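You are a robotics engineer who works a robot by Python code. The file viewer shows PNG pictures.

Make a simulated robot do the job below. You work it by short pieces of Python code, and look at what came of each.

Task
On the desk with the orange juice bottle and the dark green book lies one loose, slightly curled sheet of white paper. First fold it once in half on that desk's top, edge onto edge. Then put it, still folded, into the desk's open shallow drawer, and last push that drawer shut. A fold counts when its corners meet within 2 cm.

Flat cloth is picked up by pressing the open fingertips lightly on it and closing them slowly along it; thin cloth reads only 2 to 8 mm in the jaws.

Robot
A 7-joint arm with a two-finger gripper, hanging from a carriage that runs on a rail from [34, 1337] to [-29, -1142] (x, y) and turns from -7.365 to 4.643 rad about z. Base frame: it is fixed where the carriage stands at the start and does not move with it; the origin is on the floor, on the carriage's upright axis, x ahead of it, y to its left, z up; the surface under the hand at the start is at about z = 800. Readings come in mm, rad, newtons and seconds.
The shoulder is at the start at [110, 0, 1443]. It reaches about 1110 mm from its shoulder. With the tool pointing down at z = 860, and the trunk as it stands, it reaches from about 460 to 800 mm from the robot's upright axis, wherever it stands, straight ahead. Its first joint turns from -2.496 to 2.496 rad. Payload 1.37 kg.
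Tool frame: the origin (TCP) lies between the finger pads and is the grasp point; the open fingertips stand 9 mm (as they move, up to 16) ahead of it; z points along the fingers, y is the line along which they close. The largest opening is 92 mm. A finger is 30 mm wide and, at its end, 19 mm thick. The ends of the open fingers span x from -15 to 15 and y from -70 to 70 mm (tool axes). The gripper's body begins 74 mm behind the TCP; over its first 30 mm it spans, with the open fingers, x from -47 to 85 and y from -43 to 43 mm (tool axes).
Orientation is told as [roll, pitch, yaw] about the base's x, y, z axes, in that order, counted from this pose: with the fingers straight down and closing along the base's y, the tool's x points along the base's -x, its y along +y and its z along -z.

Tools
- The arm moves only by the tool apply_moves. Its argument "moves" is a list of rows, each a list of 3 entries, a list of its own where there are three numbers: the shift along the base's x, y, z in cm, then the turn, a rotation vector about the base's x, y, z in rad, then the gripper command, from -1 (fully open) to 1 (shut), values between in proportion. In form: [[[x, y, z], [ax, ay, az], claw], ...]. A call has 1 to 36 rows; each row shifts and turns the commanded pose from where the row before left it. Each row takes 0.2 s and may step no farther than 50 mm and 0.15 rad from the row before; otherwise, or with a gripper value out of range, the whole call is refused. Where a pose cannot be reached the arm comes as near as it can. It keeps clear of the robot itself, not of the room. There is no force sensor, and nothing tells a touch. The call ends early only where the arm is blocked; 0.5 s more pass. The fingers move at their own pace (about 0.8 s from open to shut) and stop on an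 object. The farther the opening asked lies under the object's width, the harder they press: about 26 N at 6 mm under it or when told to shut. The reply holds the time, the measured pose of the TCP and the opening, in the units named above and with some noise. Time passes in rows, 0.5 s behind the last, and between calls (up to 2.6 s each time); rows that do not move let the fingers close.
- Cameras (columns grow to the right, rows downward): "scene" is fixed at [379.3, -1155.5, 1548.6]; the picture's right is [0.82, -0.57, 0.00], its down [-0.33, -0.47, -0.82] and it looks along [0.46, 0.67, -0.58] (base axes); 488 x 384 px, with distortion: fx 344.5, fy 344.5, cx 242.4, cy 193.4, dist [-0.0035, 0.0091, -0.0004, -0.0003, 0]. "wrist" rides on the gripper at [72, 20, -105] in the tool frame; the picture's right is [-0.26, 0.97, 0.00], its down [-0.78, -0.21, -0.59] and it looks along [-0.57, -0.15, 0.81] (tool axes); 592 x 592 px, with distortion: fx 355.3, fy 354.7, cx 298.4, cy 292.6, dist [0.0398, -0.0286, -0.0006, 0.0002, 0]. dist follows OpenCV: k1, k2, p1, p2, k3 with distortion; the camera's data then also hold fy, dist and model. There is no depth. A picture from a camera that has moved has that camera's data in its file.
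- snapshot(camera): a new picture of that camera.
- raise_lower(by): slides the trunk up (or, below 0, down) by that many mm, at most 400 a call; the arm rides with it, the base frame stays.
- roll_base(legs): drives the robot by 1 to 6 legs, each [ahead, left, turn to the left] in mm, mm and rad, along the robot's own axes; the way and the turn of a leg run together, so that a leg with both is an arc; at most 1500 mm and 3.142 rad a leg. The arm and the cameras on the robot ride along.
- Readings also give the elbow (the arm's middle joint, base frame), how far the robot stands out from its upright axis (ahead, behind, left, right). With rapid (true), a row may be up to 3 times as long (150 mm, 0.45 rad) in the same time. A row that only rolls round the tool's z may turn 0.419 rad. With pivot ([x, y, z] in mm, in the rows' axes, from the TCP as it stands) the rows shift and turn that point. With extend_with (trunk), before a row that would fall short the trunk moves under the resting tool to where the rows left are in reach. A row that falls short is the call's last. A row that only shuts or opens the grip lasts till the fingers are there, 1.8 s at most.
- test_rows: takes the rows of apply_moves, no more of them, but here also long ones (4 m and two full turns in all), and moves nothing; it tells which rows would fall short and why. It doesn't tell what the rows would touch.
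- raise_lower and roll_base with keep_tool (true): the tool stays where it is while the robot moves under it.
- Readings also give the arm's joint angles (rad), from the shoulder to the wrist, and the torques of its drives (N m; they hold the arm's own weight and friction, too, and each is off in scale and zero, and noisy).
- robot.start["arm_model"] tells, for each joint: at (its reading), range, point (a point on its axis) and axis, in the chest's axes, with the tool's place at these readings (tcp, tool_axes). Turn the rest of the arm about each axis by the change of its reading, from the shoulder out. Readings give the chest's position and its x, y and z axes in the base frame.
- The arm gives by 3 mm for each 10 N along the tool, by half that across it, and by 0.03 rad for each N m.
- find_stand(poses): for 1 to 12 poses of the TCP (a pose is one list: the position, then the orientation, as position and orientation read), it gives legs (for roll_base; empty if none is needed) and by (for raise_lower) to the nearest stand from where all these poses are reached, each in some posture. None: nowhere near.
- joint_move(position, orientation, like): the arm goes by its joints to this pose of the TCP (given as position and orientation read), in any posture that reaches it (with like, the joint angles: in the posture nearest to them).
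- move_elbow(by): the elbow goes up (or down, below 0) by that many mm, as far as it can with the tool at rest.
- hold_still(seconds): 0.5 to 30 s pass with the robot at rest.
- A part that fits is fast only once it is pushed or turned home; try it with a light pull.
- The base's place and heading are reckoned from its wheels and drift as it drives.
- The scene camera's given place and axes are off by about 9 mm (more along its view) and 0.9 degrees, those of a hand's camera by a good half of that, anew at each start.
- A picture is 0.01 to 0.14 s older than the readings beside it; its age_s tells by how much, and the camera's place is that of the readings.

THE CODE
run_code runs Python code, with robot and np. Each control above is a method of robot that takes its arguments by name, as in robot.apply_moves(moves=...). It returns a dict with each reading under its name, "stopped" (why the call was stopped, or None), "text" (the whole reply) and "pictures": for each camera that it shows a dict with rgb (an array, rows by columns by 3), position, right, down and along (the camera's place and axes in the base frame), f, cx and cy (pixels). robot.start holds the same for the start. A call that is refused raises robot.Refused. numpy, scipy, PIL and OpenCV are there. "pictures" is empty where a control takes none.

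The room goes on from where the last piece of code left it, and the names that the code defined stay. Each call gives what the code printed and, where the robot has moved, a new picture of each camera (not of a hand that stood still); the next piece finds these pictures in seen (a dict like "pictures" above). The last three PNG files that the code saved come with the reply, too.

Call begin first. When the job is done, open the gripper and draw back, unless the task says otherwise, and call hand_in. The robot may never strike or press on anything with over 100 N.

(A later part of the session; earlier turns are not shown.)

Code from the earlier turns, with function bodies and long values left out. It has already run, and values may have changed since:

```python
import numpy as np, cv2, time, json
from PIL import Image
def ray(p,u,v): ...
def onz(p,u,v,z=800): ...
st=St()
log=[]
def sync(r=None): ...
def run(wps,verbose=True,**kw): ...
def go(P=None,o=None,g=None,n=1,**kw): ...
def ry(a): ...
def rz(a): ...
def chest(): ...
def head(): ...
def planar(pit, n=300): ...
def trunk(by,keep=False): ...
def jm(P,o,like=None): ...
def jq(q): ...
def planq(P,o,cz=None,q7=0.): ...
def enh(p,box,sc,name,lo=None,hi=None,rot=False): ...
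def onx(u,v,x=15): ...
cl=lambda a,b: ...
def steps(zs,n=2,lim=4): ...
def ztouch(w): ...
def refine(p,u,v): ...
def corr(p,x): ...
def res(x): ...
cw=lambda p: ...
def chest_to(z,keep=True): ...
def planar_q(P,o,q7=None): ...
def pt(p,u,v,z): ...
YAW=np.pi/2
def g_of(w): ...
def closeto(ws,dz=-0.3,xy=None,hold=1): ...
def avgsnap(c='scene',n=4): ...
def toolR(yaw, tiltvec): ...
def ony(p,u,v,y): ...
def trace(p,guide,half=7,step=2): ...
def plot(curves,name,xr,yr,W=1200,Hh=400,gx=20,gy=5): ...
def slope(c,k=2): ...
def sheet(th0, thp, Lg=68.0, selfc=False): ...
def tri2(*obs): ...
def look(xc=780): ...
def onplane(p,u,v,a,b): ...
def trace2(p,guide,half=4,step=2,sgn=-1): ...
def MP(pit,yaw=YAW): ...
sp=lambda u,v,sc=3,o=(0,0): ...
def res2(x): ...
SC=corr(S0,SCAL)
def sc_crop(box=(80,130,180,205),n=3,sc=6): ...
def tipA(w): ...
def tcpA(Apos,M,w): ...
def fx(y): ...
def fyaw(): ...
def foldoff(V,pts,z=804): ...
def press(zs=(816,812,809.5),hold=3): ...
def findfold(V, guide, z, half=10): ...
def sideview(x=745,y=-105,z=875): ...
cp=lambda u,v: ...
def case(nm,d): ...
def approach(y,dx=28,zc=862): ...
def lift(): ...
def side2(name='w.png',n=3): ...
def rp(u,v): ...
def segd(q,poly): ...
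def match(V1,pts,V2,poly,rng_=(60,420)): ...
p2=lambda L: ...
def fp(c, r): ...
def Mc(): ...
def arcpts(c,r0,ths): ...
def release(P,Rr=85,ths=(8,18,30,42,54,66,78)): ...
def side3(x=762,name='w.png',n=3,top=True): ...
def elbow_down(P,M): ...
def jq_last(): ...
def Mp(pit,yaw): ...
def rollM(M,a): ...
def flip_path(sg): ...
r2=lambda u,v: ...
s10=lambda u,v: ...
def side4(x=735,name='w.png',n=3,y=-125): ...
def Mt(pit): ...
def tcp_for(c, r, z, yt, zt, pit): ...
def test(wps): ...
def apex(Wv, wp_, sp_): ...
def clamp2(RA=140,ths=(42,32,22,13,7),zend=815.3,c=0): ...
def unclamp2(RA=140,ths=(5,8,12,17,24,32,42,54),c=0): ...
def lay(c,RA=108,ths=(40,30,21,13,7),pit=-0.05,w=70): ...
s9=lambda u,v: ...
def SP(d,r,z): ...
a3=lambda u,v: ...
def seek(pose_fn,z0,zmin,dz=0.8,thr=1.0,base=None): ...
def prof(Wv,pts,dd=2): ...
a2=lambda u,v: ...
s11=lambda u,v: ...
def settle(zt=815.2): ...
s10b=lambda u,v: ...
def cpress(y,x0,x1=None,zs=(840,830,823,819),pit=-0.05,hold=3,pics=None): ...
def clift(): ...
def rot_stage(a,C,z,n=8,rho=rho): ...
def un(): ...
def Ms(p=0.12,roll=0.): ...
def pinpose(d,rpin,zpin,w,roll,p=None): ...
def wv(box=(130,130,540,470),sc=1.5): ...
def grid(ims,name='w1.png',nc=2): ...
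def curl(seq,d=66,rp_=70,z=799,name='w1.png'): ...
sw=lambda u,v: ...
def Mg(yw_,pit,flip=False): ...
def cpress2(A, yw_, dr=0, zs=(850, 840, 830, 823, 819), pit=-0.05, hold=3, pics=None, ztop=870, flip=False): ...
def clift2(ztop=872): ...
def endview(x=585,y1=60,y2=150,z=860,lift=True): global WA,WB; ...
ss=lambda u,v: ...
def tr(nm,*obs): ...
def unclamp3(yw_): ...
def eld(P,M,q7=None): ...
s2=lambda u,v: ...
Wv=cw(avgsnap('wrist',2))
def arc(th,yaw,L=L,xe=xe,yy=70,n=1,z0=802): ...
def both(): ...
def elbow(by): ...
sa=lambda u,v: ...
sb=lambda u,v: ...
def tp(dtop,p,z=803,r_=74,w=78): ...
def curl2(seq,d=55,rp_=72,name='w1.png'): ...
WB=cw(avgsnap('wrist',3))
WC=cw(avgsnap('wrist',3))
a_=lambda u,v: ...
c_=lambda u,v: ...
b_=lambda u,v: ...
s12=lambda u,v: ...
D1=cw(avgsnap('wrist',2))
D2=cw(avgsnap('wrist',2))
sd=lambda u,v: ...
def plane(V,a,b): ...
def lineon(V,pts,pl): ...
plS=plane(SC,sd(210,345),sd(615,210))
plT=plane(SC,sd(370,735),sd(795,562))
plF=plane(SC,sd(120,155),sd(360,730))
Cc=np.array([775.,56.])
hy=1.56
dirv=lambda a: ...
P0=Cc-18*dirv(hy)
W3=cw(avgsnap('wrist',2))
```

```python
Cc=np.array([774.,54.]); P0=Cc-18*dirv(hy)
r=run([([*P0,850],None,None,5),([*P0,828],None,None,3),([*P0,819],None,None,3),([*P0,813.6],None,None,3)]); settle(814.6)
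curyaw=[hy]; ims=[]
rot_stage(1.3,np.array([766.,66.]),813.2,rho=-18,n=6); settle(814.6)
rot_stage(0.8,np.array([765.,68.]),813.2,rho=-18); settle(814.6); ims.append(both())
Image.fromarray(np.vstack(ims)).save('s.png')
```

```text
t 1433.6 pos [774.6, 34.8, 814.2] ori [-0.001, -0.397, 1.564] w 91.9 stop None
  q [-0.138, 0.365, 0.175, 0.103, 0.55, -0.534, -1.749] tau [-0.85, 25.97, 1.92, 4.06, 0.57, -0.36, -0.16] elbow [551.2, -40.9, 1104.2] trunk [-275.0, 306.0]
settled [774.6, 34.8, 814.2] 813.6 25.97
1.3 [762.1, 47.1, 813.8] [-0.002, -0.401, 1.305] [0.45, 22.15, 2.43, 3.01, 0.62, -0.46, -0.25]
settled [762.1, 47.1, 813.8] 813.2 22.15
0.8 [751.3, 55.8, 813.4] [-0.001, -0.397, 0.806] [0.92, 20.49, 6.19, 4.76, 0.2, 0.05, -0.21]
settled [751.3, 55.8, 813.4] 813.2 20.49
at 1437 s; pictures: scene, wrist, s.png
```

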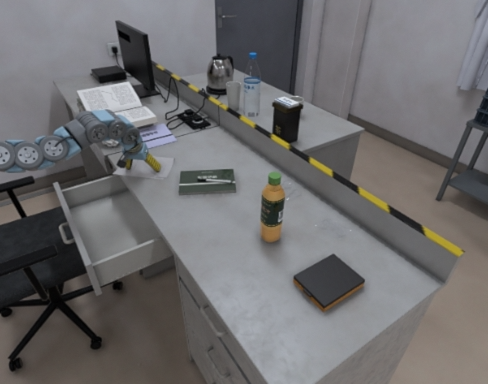

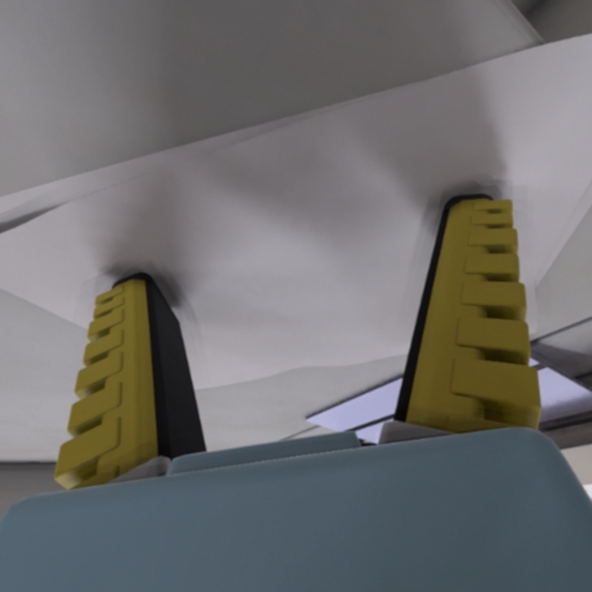

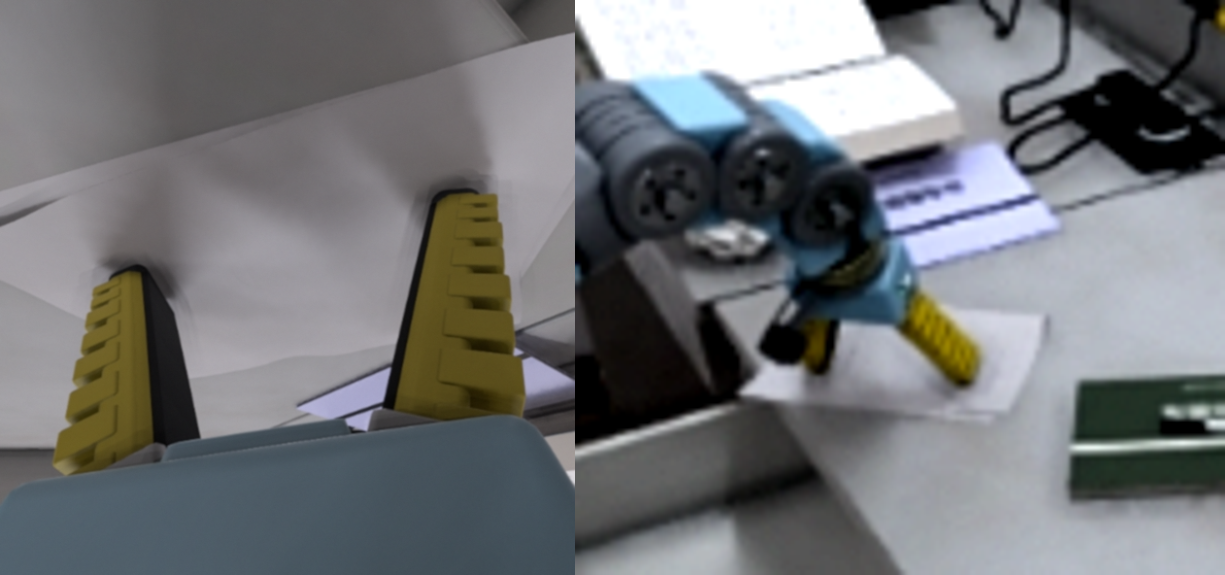

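```python
ims=[]
rot_stage(0.35,np.array([760.,64.]),813.2,rho=-18); settle(814.6)
rot_stage(-0.03,np.array([745.,55.]),813.2,rho=-18); settle(814.6); ims.append(both())
rot_stage(-0.03,np.array([700.,40.]),813.4,rho=-18,n=6); settle(814.6); ims.append(both())
p=st.p.copy()
r=run([(p+[0,0,5],None,None,3),(p+[0,0,15],None,None,3),(p+[0,0,40],None,None,3),(p+[-10,0,100],None,None,4),(None,None,None,2)])
Image.fromarray(np.vstack(ims)).save('s1.png')
r=go([585,40,880],Mp(-0.5,0),n=8)
WA=cw(avgsnap('wrist',3)); enh(WA,(60,100,540,420),2.5,'w.png',60,185,rot=True)
Image.fromarray(sc_crop(box=(105,135,195,195),n=5,sc=12)).save('s.png')
```

```text
0.35 [743.5, 55.2, 813.5] [-0.001, -0.398, 0.355] [-1.76, 15.29, 4.83, 1.35, -0.17, -0.09, -0.15]
settled [743.5, 55.2, 813.5] 813.2 15.29
-0.03 [726.8, 54.6, 812.9] [0.0, -0.4, -0.028] [-0.51, 10.23, 4.55, -1.03, -0.36, -1.65, -0.2]
settled [726.8, 54.6, 812.9] 813.2 10.23
-0.03 [683.5, 39.5, 814.8] [0.001, -0.402, -0.031] [-0.79, 17.57, 5.03, 5.43, -0.38, 0.48, -0.23]
settled [683.5, 39.5, 814.8] 813.4 17.57
t 1446.1 pos [672.5, 39.8, 914.2] ori [0.001, -0.402, -0.031] w 91.9 stop None
  q [-0.276, 0.129, 0.487, 0.511, 0.915, -0.627, 0.654] tau [-0.62, 20.77, 3.91, 3.96, -0.61, 0.56, -0.18] elbow [405.2, -93.0, 1071.7] trunk [-267.0, 314.0]
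t 1448.2 pos [585.3, 38.9, 880.9] ori [0.001, -0.503, -0.004] w 91.9 stop None
  q [-0.08, 0.033, 0.504, 0.62, 0.876, -0.583, 0.81] tau [-0.51, 15.04, 0.34, 3.75, -0.72, 0.43, -0.21] elbow [316.5, -123.0, 1048.0] trunk [-276.0, 305.0]
at 1448 s; pictures: scene, wrist, s1.png, w.png, s.png
```

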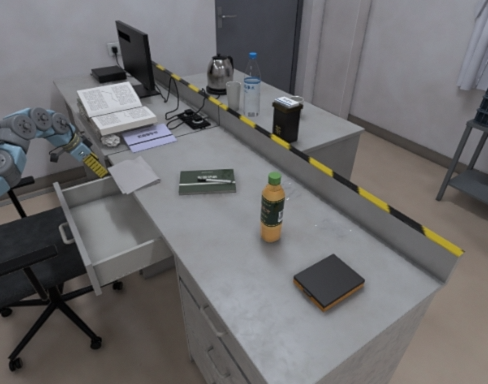

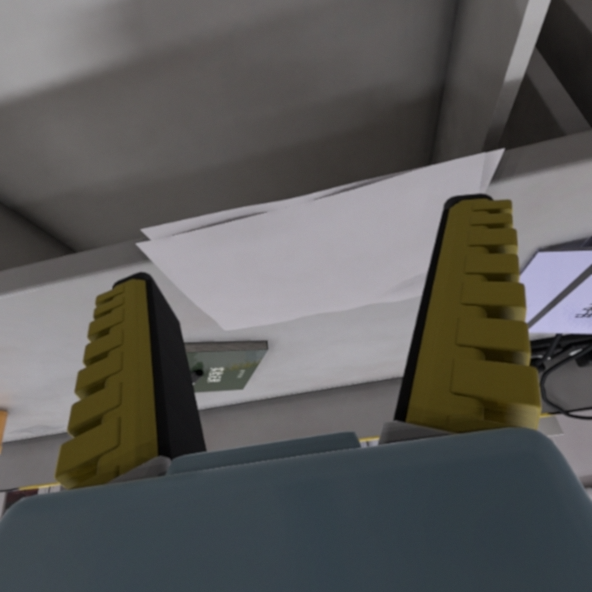

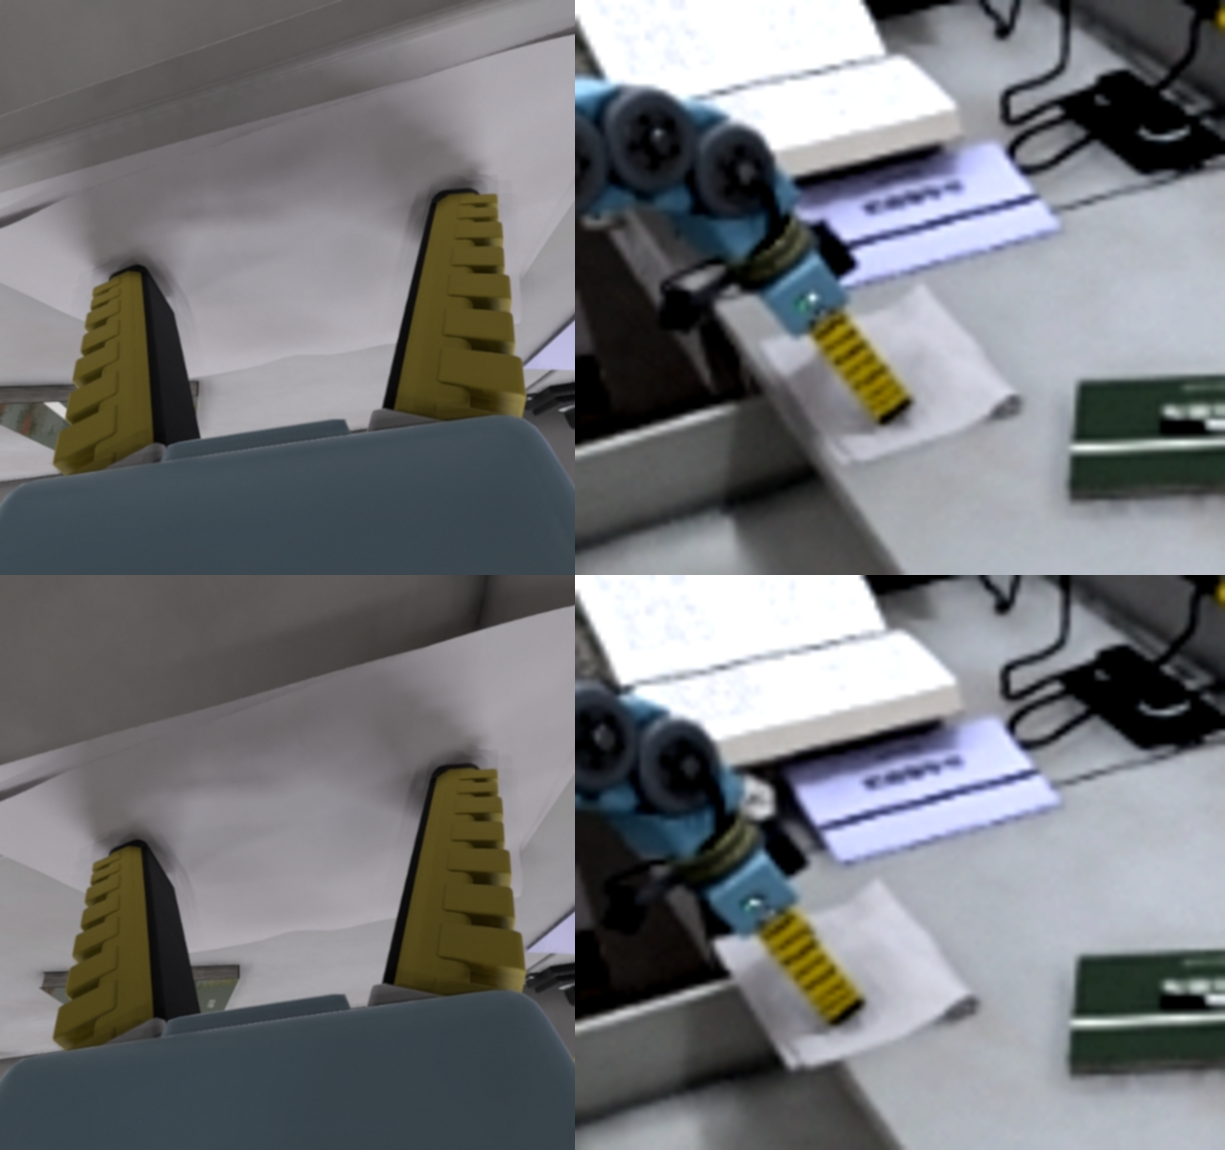

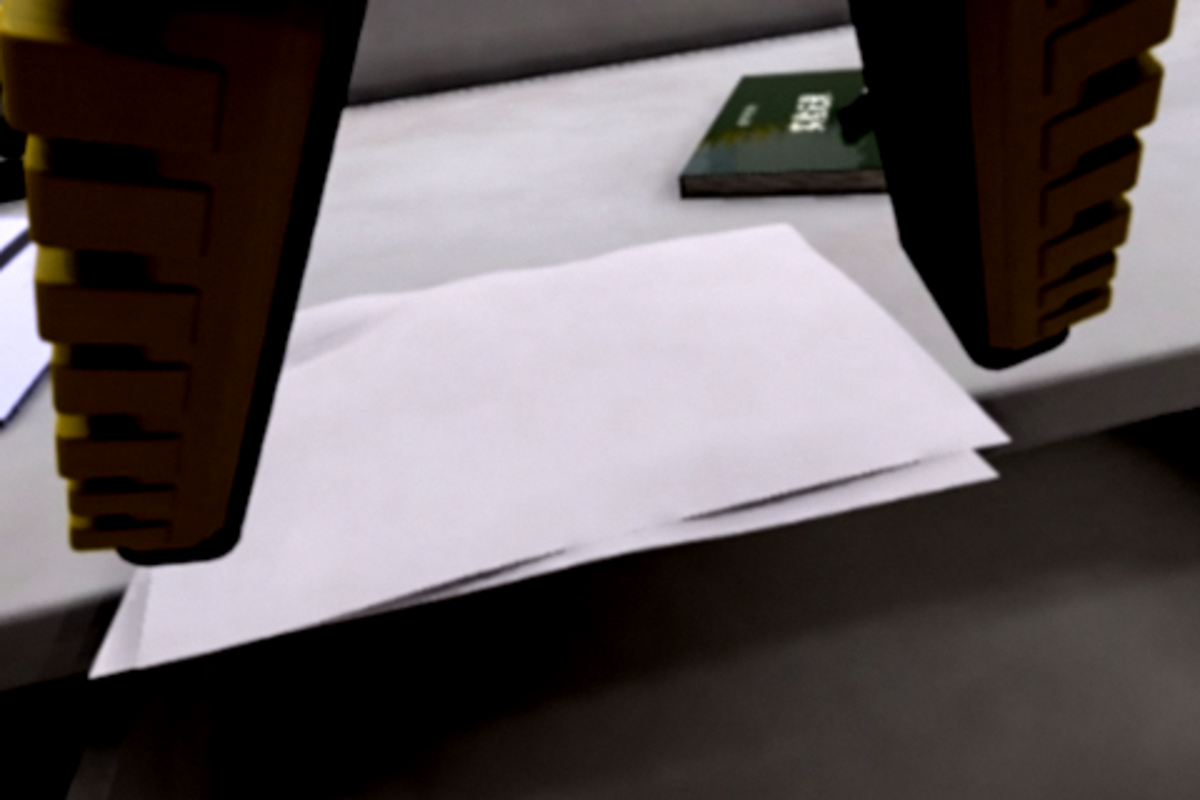

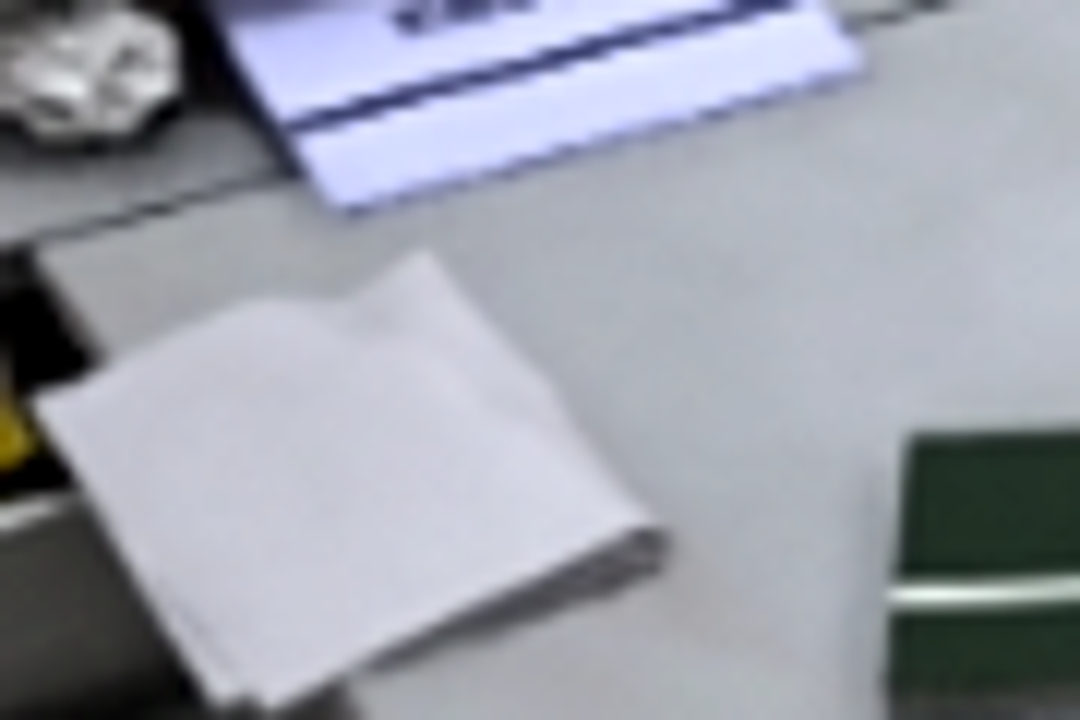

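```python
ra=lambda u,v:sp(1199-u,799-v,2.5,(60,100))
cS_t=onz(WA,*ra(1010,440),803); cS_b=onz(WA,*ra(998,477),800); cN_t=onz(WA,*ra(140,667),803); cN_b=onz(WA,*ra(89,679),800)
print(cS_t.round(1),cS_b.round(1),cN_t.round(1),cN_b.round(1),np.linalg.norm(cS_t-cS_b).round(1),np.linalg.norm(cN_t-cN_b).round(1))
tr('cSt',(WA,*ra(1010,440)),(SC,*s12(268,712)))
tr('cNb',(WA,*ra(89,679)),(SC,*s12(32,398)))
trunk(1420-chest()[2])
r=go([585,40,945],MP(-0.3,YAW),n=12,verbose=False)
r=go([580,40,925],MP(-0.6,YAW),n=5,verbose=False)
r=go([578,40,885],MP(-1.25,YAW),n=8,verbose=False)
r=go([585,40,822],MP(-1.3,YAW),n=6)
Wv=cw(avgsnap('wrist',2)); Image.fromarray(Wv['rgb']).resize((1184,1184),Image.BICUBIC).save('w.png')
```

```text
[629.1 -62.6 803. ] [621.1 -54.  800. ] [629.1 140.3 803. ] [633.  152.4 800. ] 12.2 13.1
cSt [634.9 -68.5 796. ] [1.7, 1.7]
cNb [632.3 151.8 798.7] [1.6, 1.6]
t 1449.5 pos [584.9, 39.6, 941.2] ori [-0.002, -0.498, -0.004] w 91.9 stop None
  q [-0.082, 0.033, 0.506, 0.62, 0.878, -0.583, 0.81] tau [0.35, 15.09, 0.53, 2.53, -0.76, 0.57, -0.13] elbow [314.2, -125.9, 1106.0] trunk [-338.0, 243.0]
t 1457.5 pos [585.2, 36.7, 822.9] ori [-1.302, -0.004, 1.567] w 91.9 stop None
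  q [-0.38, -0.113, 0.101, 0.435, -1.107, -0.14, -0.171] tau [-0.86, 10.04, 0.7, 9.39, -0.81, 0.5, -0.26] elbow [135.2, -38.4, 932.8] trunk [-338.0, 243.0]
at 1457 s; pictures: scene, wrist, w.png
```

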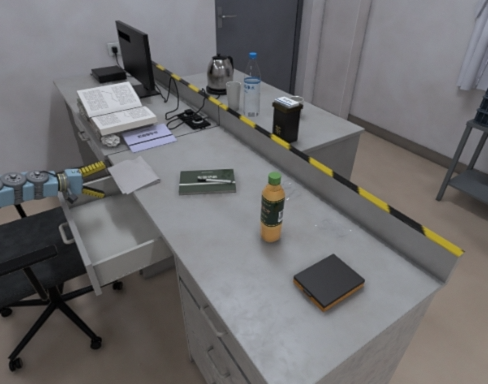

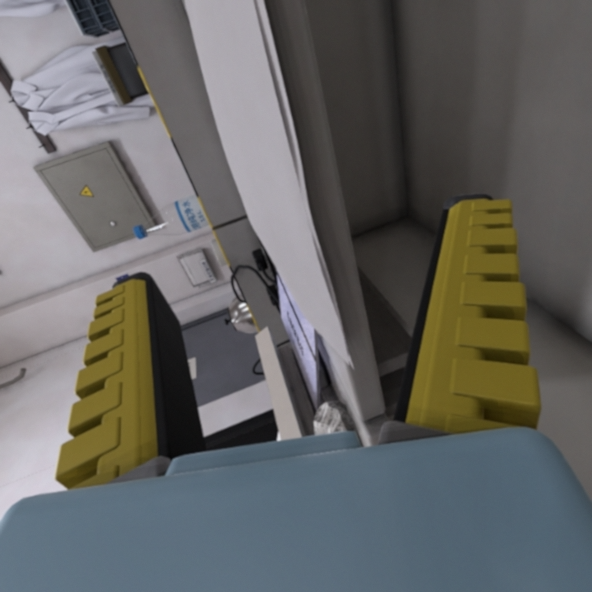

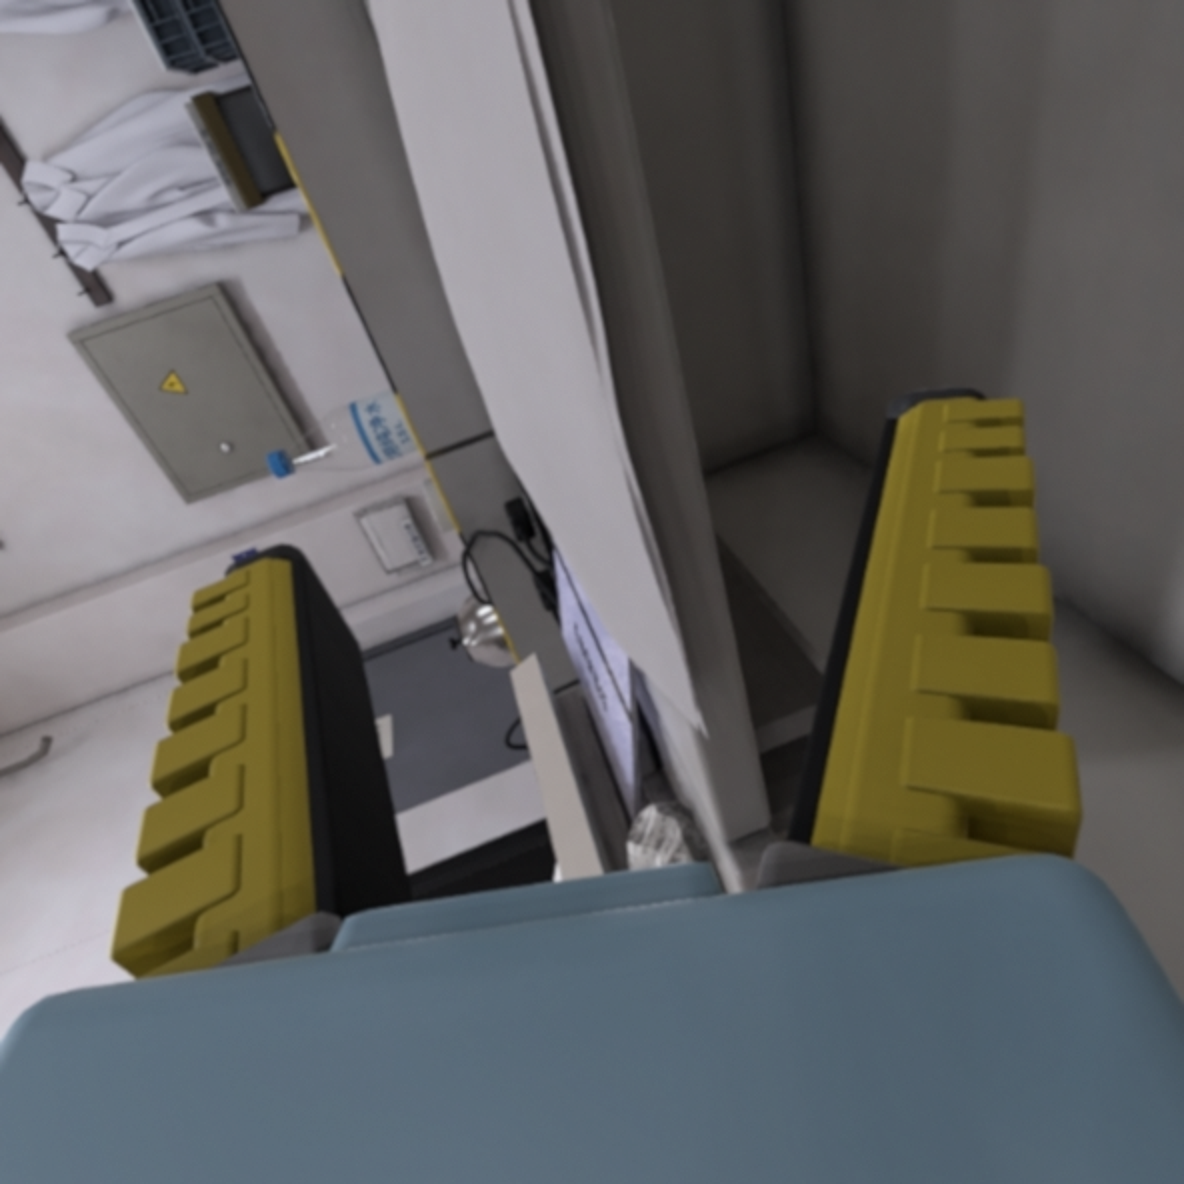

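```python
Y1=YAW-0.025; L=140; xe=778; yy=44
def arc2(th,n=1): return [xe-L*np.cos(th),yy,803+L*np.sin(th)],MP(-min(1.3,np.pi/2-th),Y1),None,n
wps=[([638,44,805.5],MP(-1.3,Y1),None,1)]+[arc2(t) for t in (0.27,0.6,0.9,1.2)]+[([735,44,965],MP(0,Y1),None,1),([615,-40,965],MP(0,Y1),None,1),([612,-40,840],MP(-0.15,Y1),None,1),([622,-40,795],MP(-0.35,Y1),None,1),([585,-40,760],MP(-0.45,Y1),None,1),([540,-40,700],MP(-0.35,Y1),None,1),([530,-40,685],MP(-0.35,Y1),None,1)]
test(wps)
```

```text
every row is in reach
at 1457 s; pictures: scene, wrist
```

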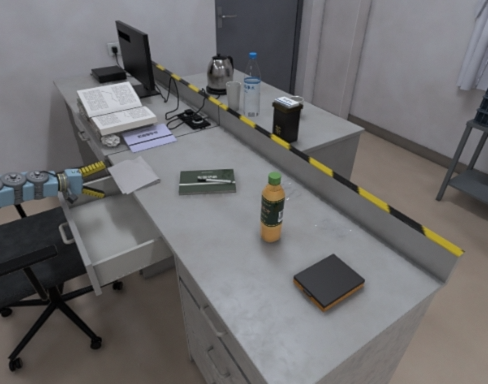

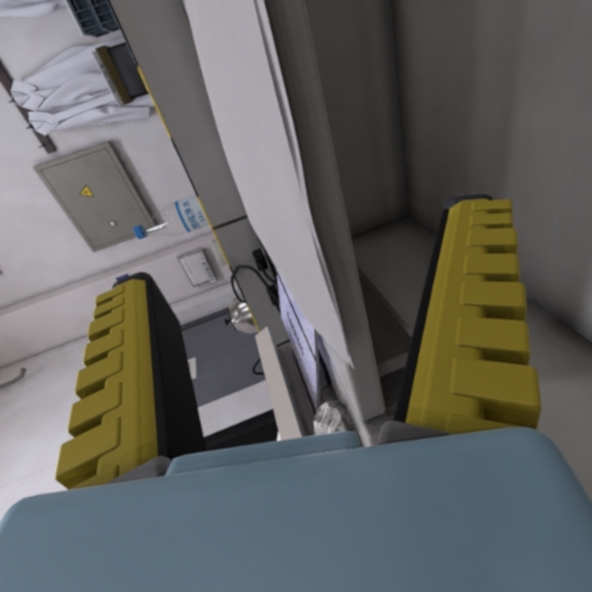

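```python
Mq=MP(-1.3,Y1); ims=[]
r=run([([605,44,814],Mq,g_of(40),4),(None,None,None,2),([637,44,806],None,None,5),(None,None,None,2)]); ims.append(wv((120,60,480,460),1.5))
for w in (24,12,4):
    r=run([(None,None,g_of(w),1),(None,None,None,3)],verbose=False); print(r['width'],r['position'],r['joint torques']); ims.append(wv((120,60,480,460),1.5))
grid(ims)
Image.fromarray(sc_crop(box=(90,110,210,210),n=2,sc=7)).save('s.png')
```

```text
t 1460.1 pos [637.5, 44.4, 806.1] ori [-1.305, -0.023, 1.565] w 40.7 stop None
  q [-0.325, -0.056, 0.08, 0.379, -1.236, -0.103, -0.073] tau [-1.1, 11.8, 2.17, 9.61, -0.56, 0.22, -0.31] elbow [181.6, -16.3, 923.0] trunk [-338.0, 243.0]
24.7 [637.6, 44.4, 806.1] [-0.33, 12.33, 1.64, 9.4, -0.72, 0.15, -0.23]
13.1 [637.6, 44.4, 806.2] [-0.21, 11.12, 1.03, 9.0, -0.61, 0.28, -0.15]
6.0 [637.6, 44.4, 806.1] [-0.14, 11.94, 1.8, 8.91, -0.74, 0.23, -0.17]
at 1464 s; pictures: scene, wrist, w1.png, s.png
```

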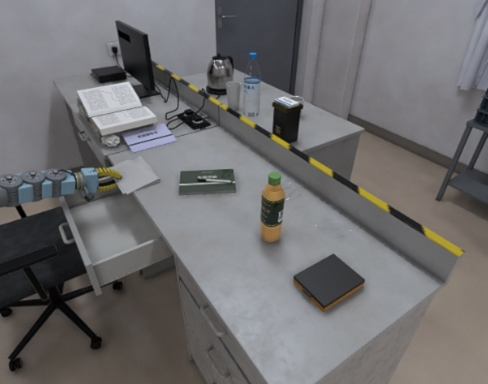

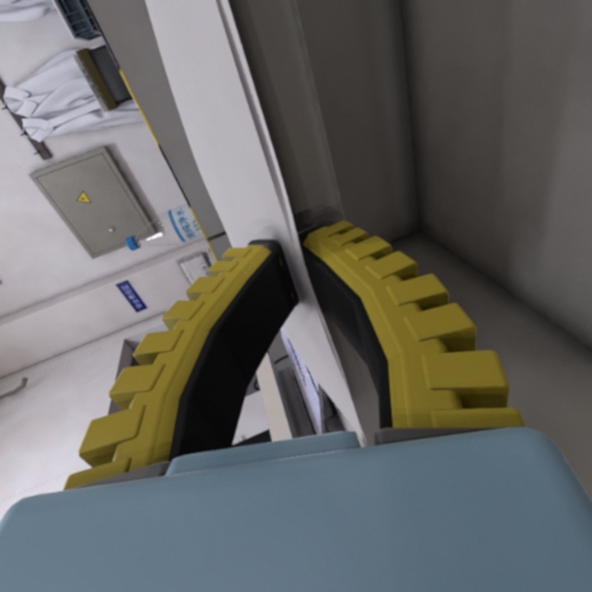

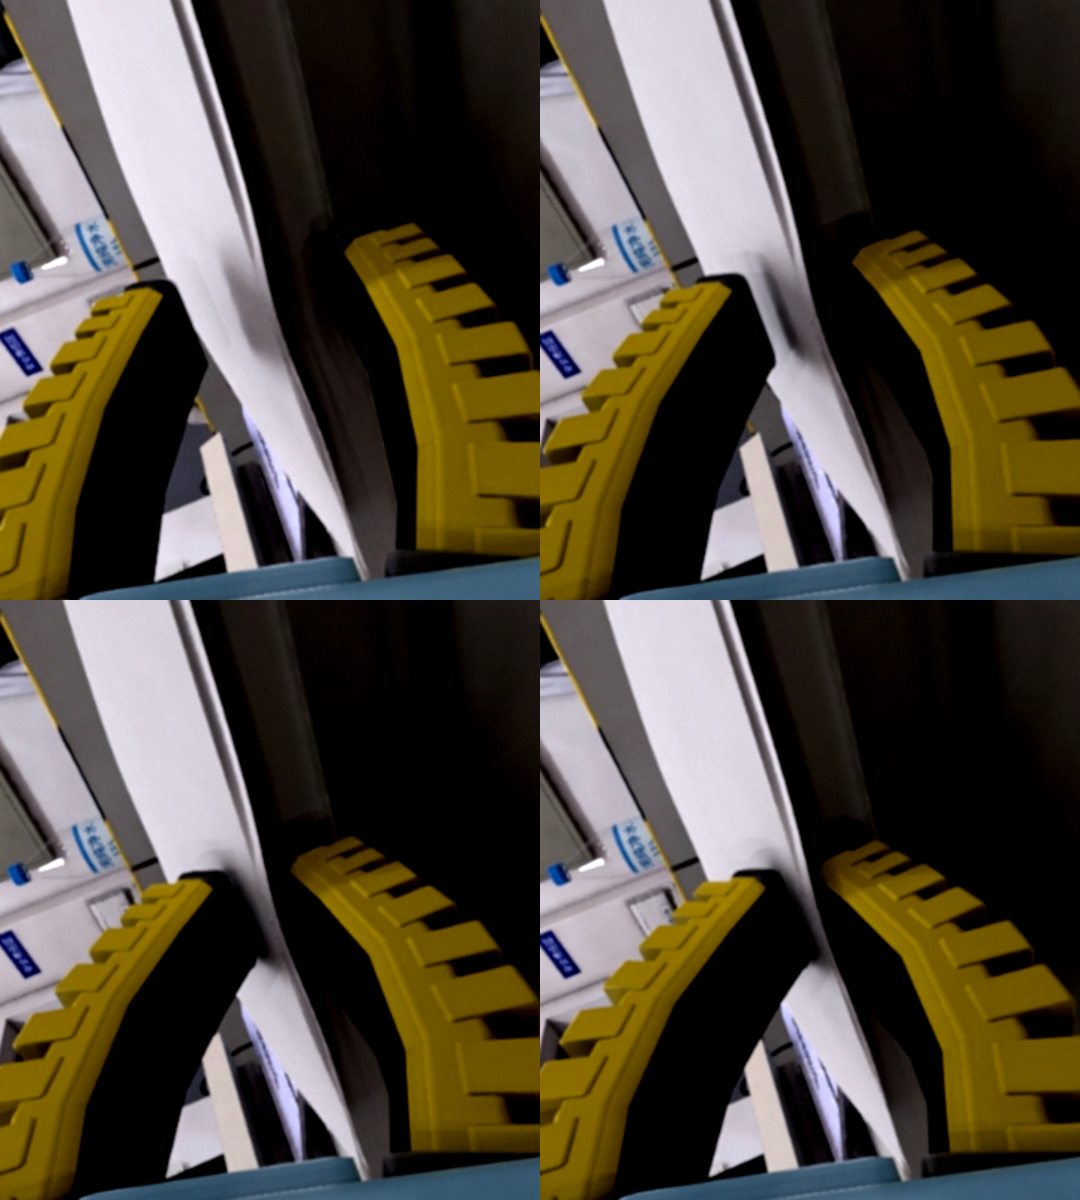

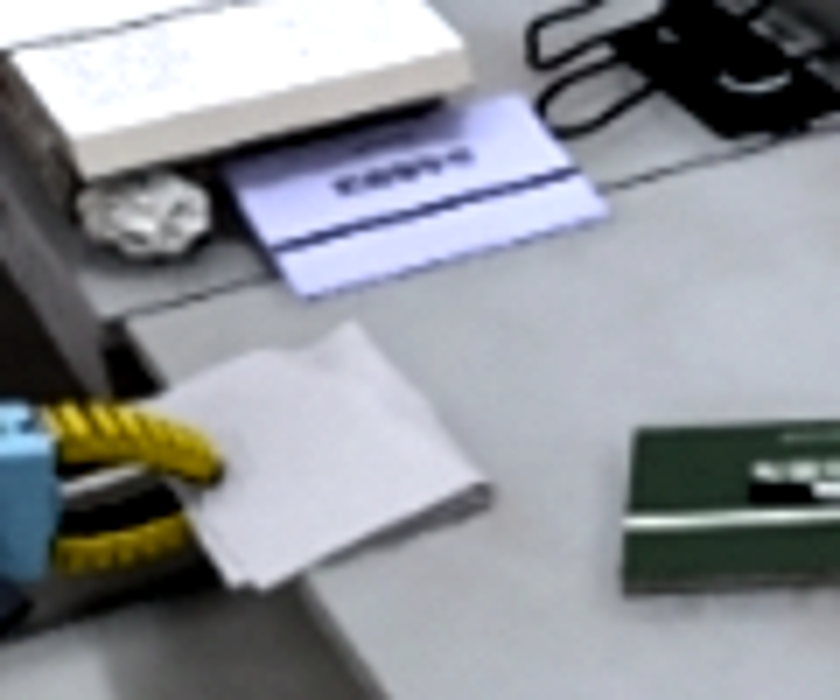

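```python
r=run([(None,None,1.0,1),(None,None,None,4)],verbose=False); print(r['width'],r['position'],r['joint torques'])
ims=[]
r=run([arc2(t,3) for t in (0.1,0.2,0.32,0.45,0.6)]); ims.append(both())
r=run([arc2(t,3) for t in (0.75,0.9,1.05)]); ims.append(both())
Image.fromarray(np.vstack(ims)).save('s.png')
```

```text
!! time: 1465.2
position: [637.7, 43.4, 803.1]
orientation: [-1.308, -0.027, 1.567]
width: 1.5
joint angles: [-0.305, -0.052, 0.072, 0.374, -1.293, -0.094, -0.03]
joint torques: [-1.07, 12.95, 2.68, 1.09, 0.95, -1.32, -1.03]
elbow: [187.0, -12.6, 924.4]
joints allow a turn about the tool's z of: [6.283, -4.363]
trunk travel left (down, up): [-337.0, 244.0]
robot x, y, heading: [4.7, -3.5, -0.001]
stands out: [651.0, 140.0, 100.0, 120.0]
chest position: [-0.3, -0.1, 1420.6]
chest axes: [[1.0, 0.0, 0.0], [0.0, 1.0, -0.0001], [0.0, 0.0001, 1.0]]
stopped in row 4: the arm was blocked; the commanded pose is now the measured one
1.5 [637.7, 43.4, 803.1] [-1.07, 12.95, 2.68, 1.09, 0.95, -1.32, -1.03]
!! time: 1468.2
position: [638.3, 43.2, 802.1]
orientation: [-1.311, -0.033, 1.569]
width: 3.0
joint angles: [-0.3, -0.052, 0.068, 0.37, -1.34, -0.091, 0.014]
joint torques: [0.29, 7.57, 0.45, 7.32, -0.49, -0.61, -0.15]
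elbow: [182.6, -12.3, 922.6]
joints allow a turn about the tool's z of: [6.283, -4.363]
trunk travel left (down, up): [-337.0, 244.0]
robot x, y, heading: [4.7, -3.5, -0.001]
stands out: [651.0, 140.0, 100.0, 120.0]
chest position: [-0.5, -0.0, 1420.6]
chest axes: [[1.0, 0.0, -0.0002], [0.0, 1.0, 0.0], [0.0002, 0.0, 1.0]]
stopped in row 1: the arm was blocked; the commanded pose is now the measured one
!! time: 1478.3
position: [647.0, 44.7, 798.4]
orientation: [-1.34, -0.04, 1.574]
width: 4.7
joint angles: [-0.367, -0.044, 0.099, 0.351, -1.543, -0.105, 0.302]
joint torques: [2.13, 6.55, -0.14, 8.94, -0.25, -0.07, -0.78]
elbow: [193.8, -22.0, 920.6]
joints allow a turn about the tool's z of: [2.618, -4.363]
trunk travel left (down, up): [-337.0, 244.0]
robot x, y, heading: [4.7, -3.5, -0.001]
stands out: [660.0, 140.0, 100.0, 120.0]
chest position: [-0.3, -0.0, 1420.7]
chest axes: [[1.0, 0.0, -0.0001], [0.0, 1.0, 0.0], [0.0001, 0.0, 1.0]]
stopped in row 1: the arm was blocked; the commanded pose is now the measured one
at 1488 s; pictures: scene, wrist, s.png
```

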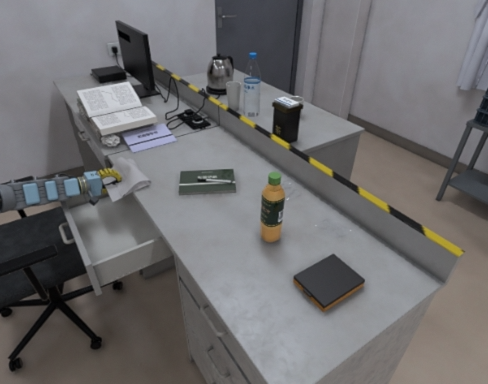

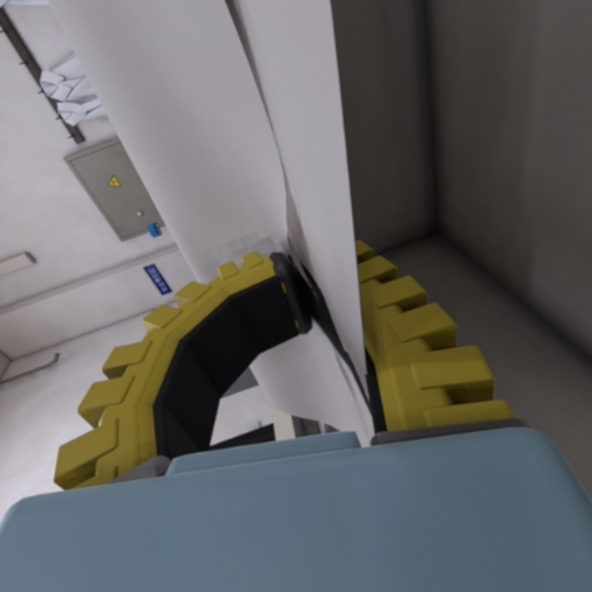

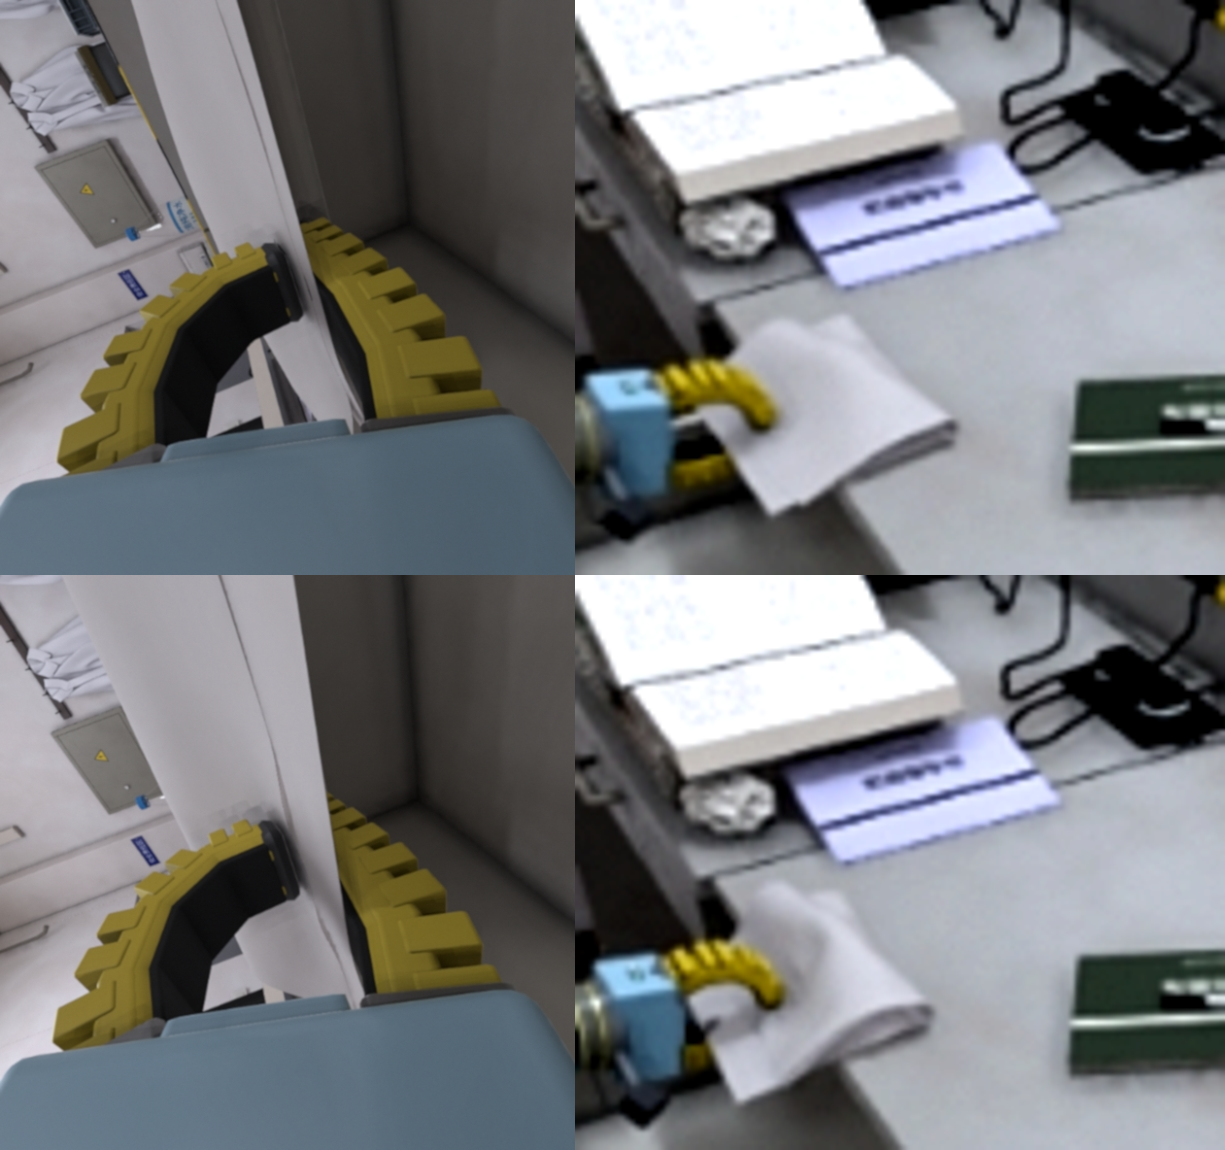

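```python
print(st.p,st.g)
r=run([(st.p+[-6,0,1],None,g_of(30),1),(st.p+[-12,0,4],None,None,2),(None,None,None,4)])
ims=[both()]
Image.fromarray(np.vstack(ims)).save('s.png')
```

```text
[647.   44.7 798.4] 1.0
t 1496.0 pos [637.5, 45.2, 798.2] ori [-1.394, -0.034, 1.572] w 30.9 stop None
  q [-0.51, -0.054, 0.14, 0.337, -1.649, -0.154, 0.532] tau [-0.68, 10.66, 4.23, 7.93, -0.82, -0.6, -0.18] elbow [194.4, -33.4, 921.3] trunk [-337.0, 244.0]
at 1496 s; pictures: scene, wrist, s.png
```

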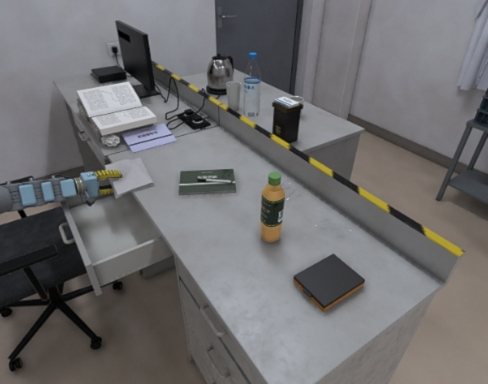

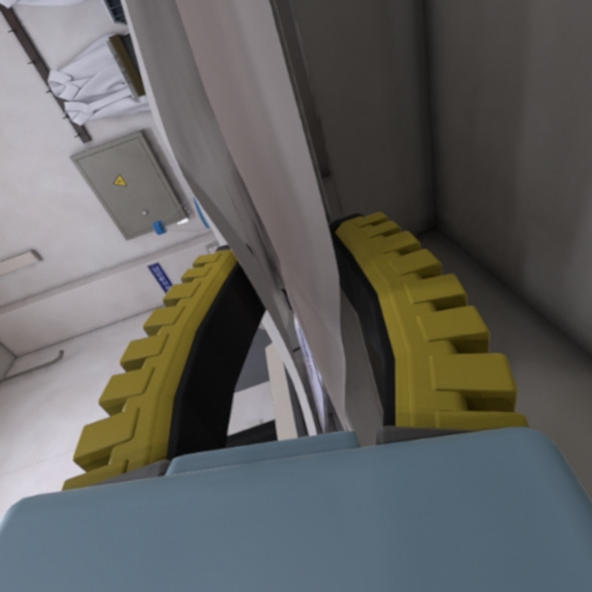

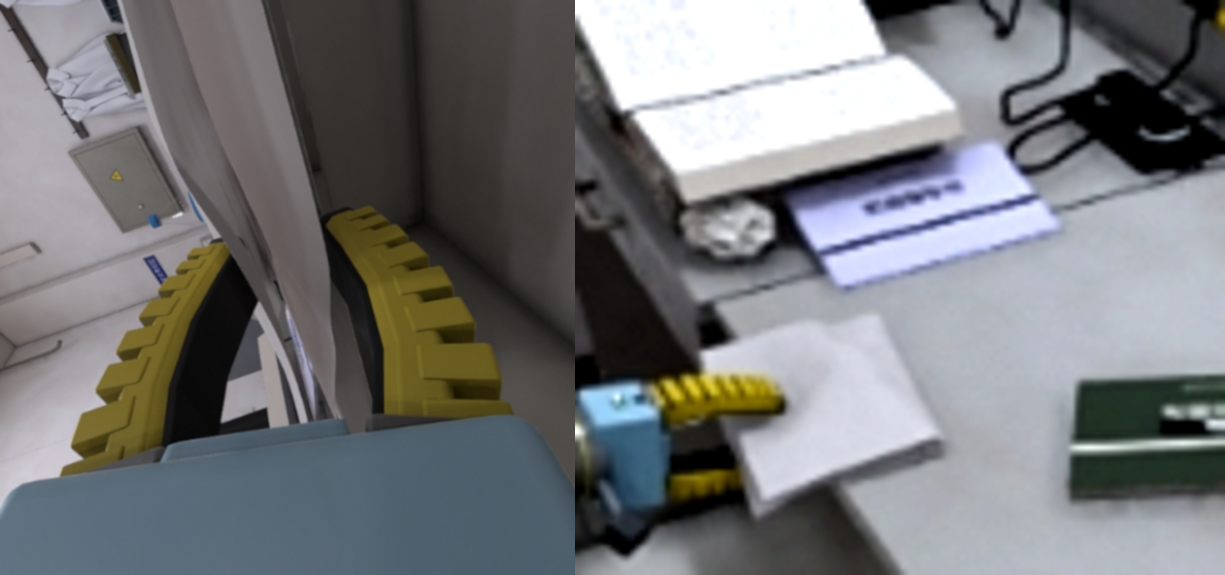

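```python
sync(log[-1]); print(st.p)
r=run([(None,None,g_of(64),1),(None,None,None,3),([600,45,803],None,None,5),([570,45,812],None,None,3),(None,None,None,2)])
Wv=cw(avgsnap('wrist',2)); enh(Wv,(100,0,500,480),2.4,'w.png',40,190)
Image.fromarray(sc_crop(box=(95,140,185,205),n=5,sc=12)).save('s.png')
```

```text
[637.5  45.2 798.2]
t 1499.2 pos [569.0, 45.9, 812.4] ori [-1.394, -0.034, 1.57] w 64.3 stop None
  q [-0.475, -0.117, 0.094, 0.401, -1.609, -0.161, 0.377] tau [-0.38, 6.93, 1.96, 9.07, -1.0, -0.27, -0.2] elbow [122.2, -39.3, 923.6] trunk [-337.0, 244.0]
at 1499 s; pictures: scene, wrist, w.png, s.png
```

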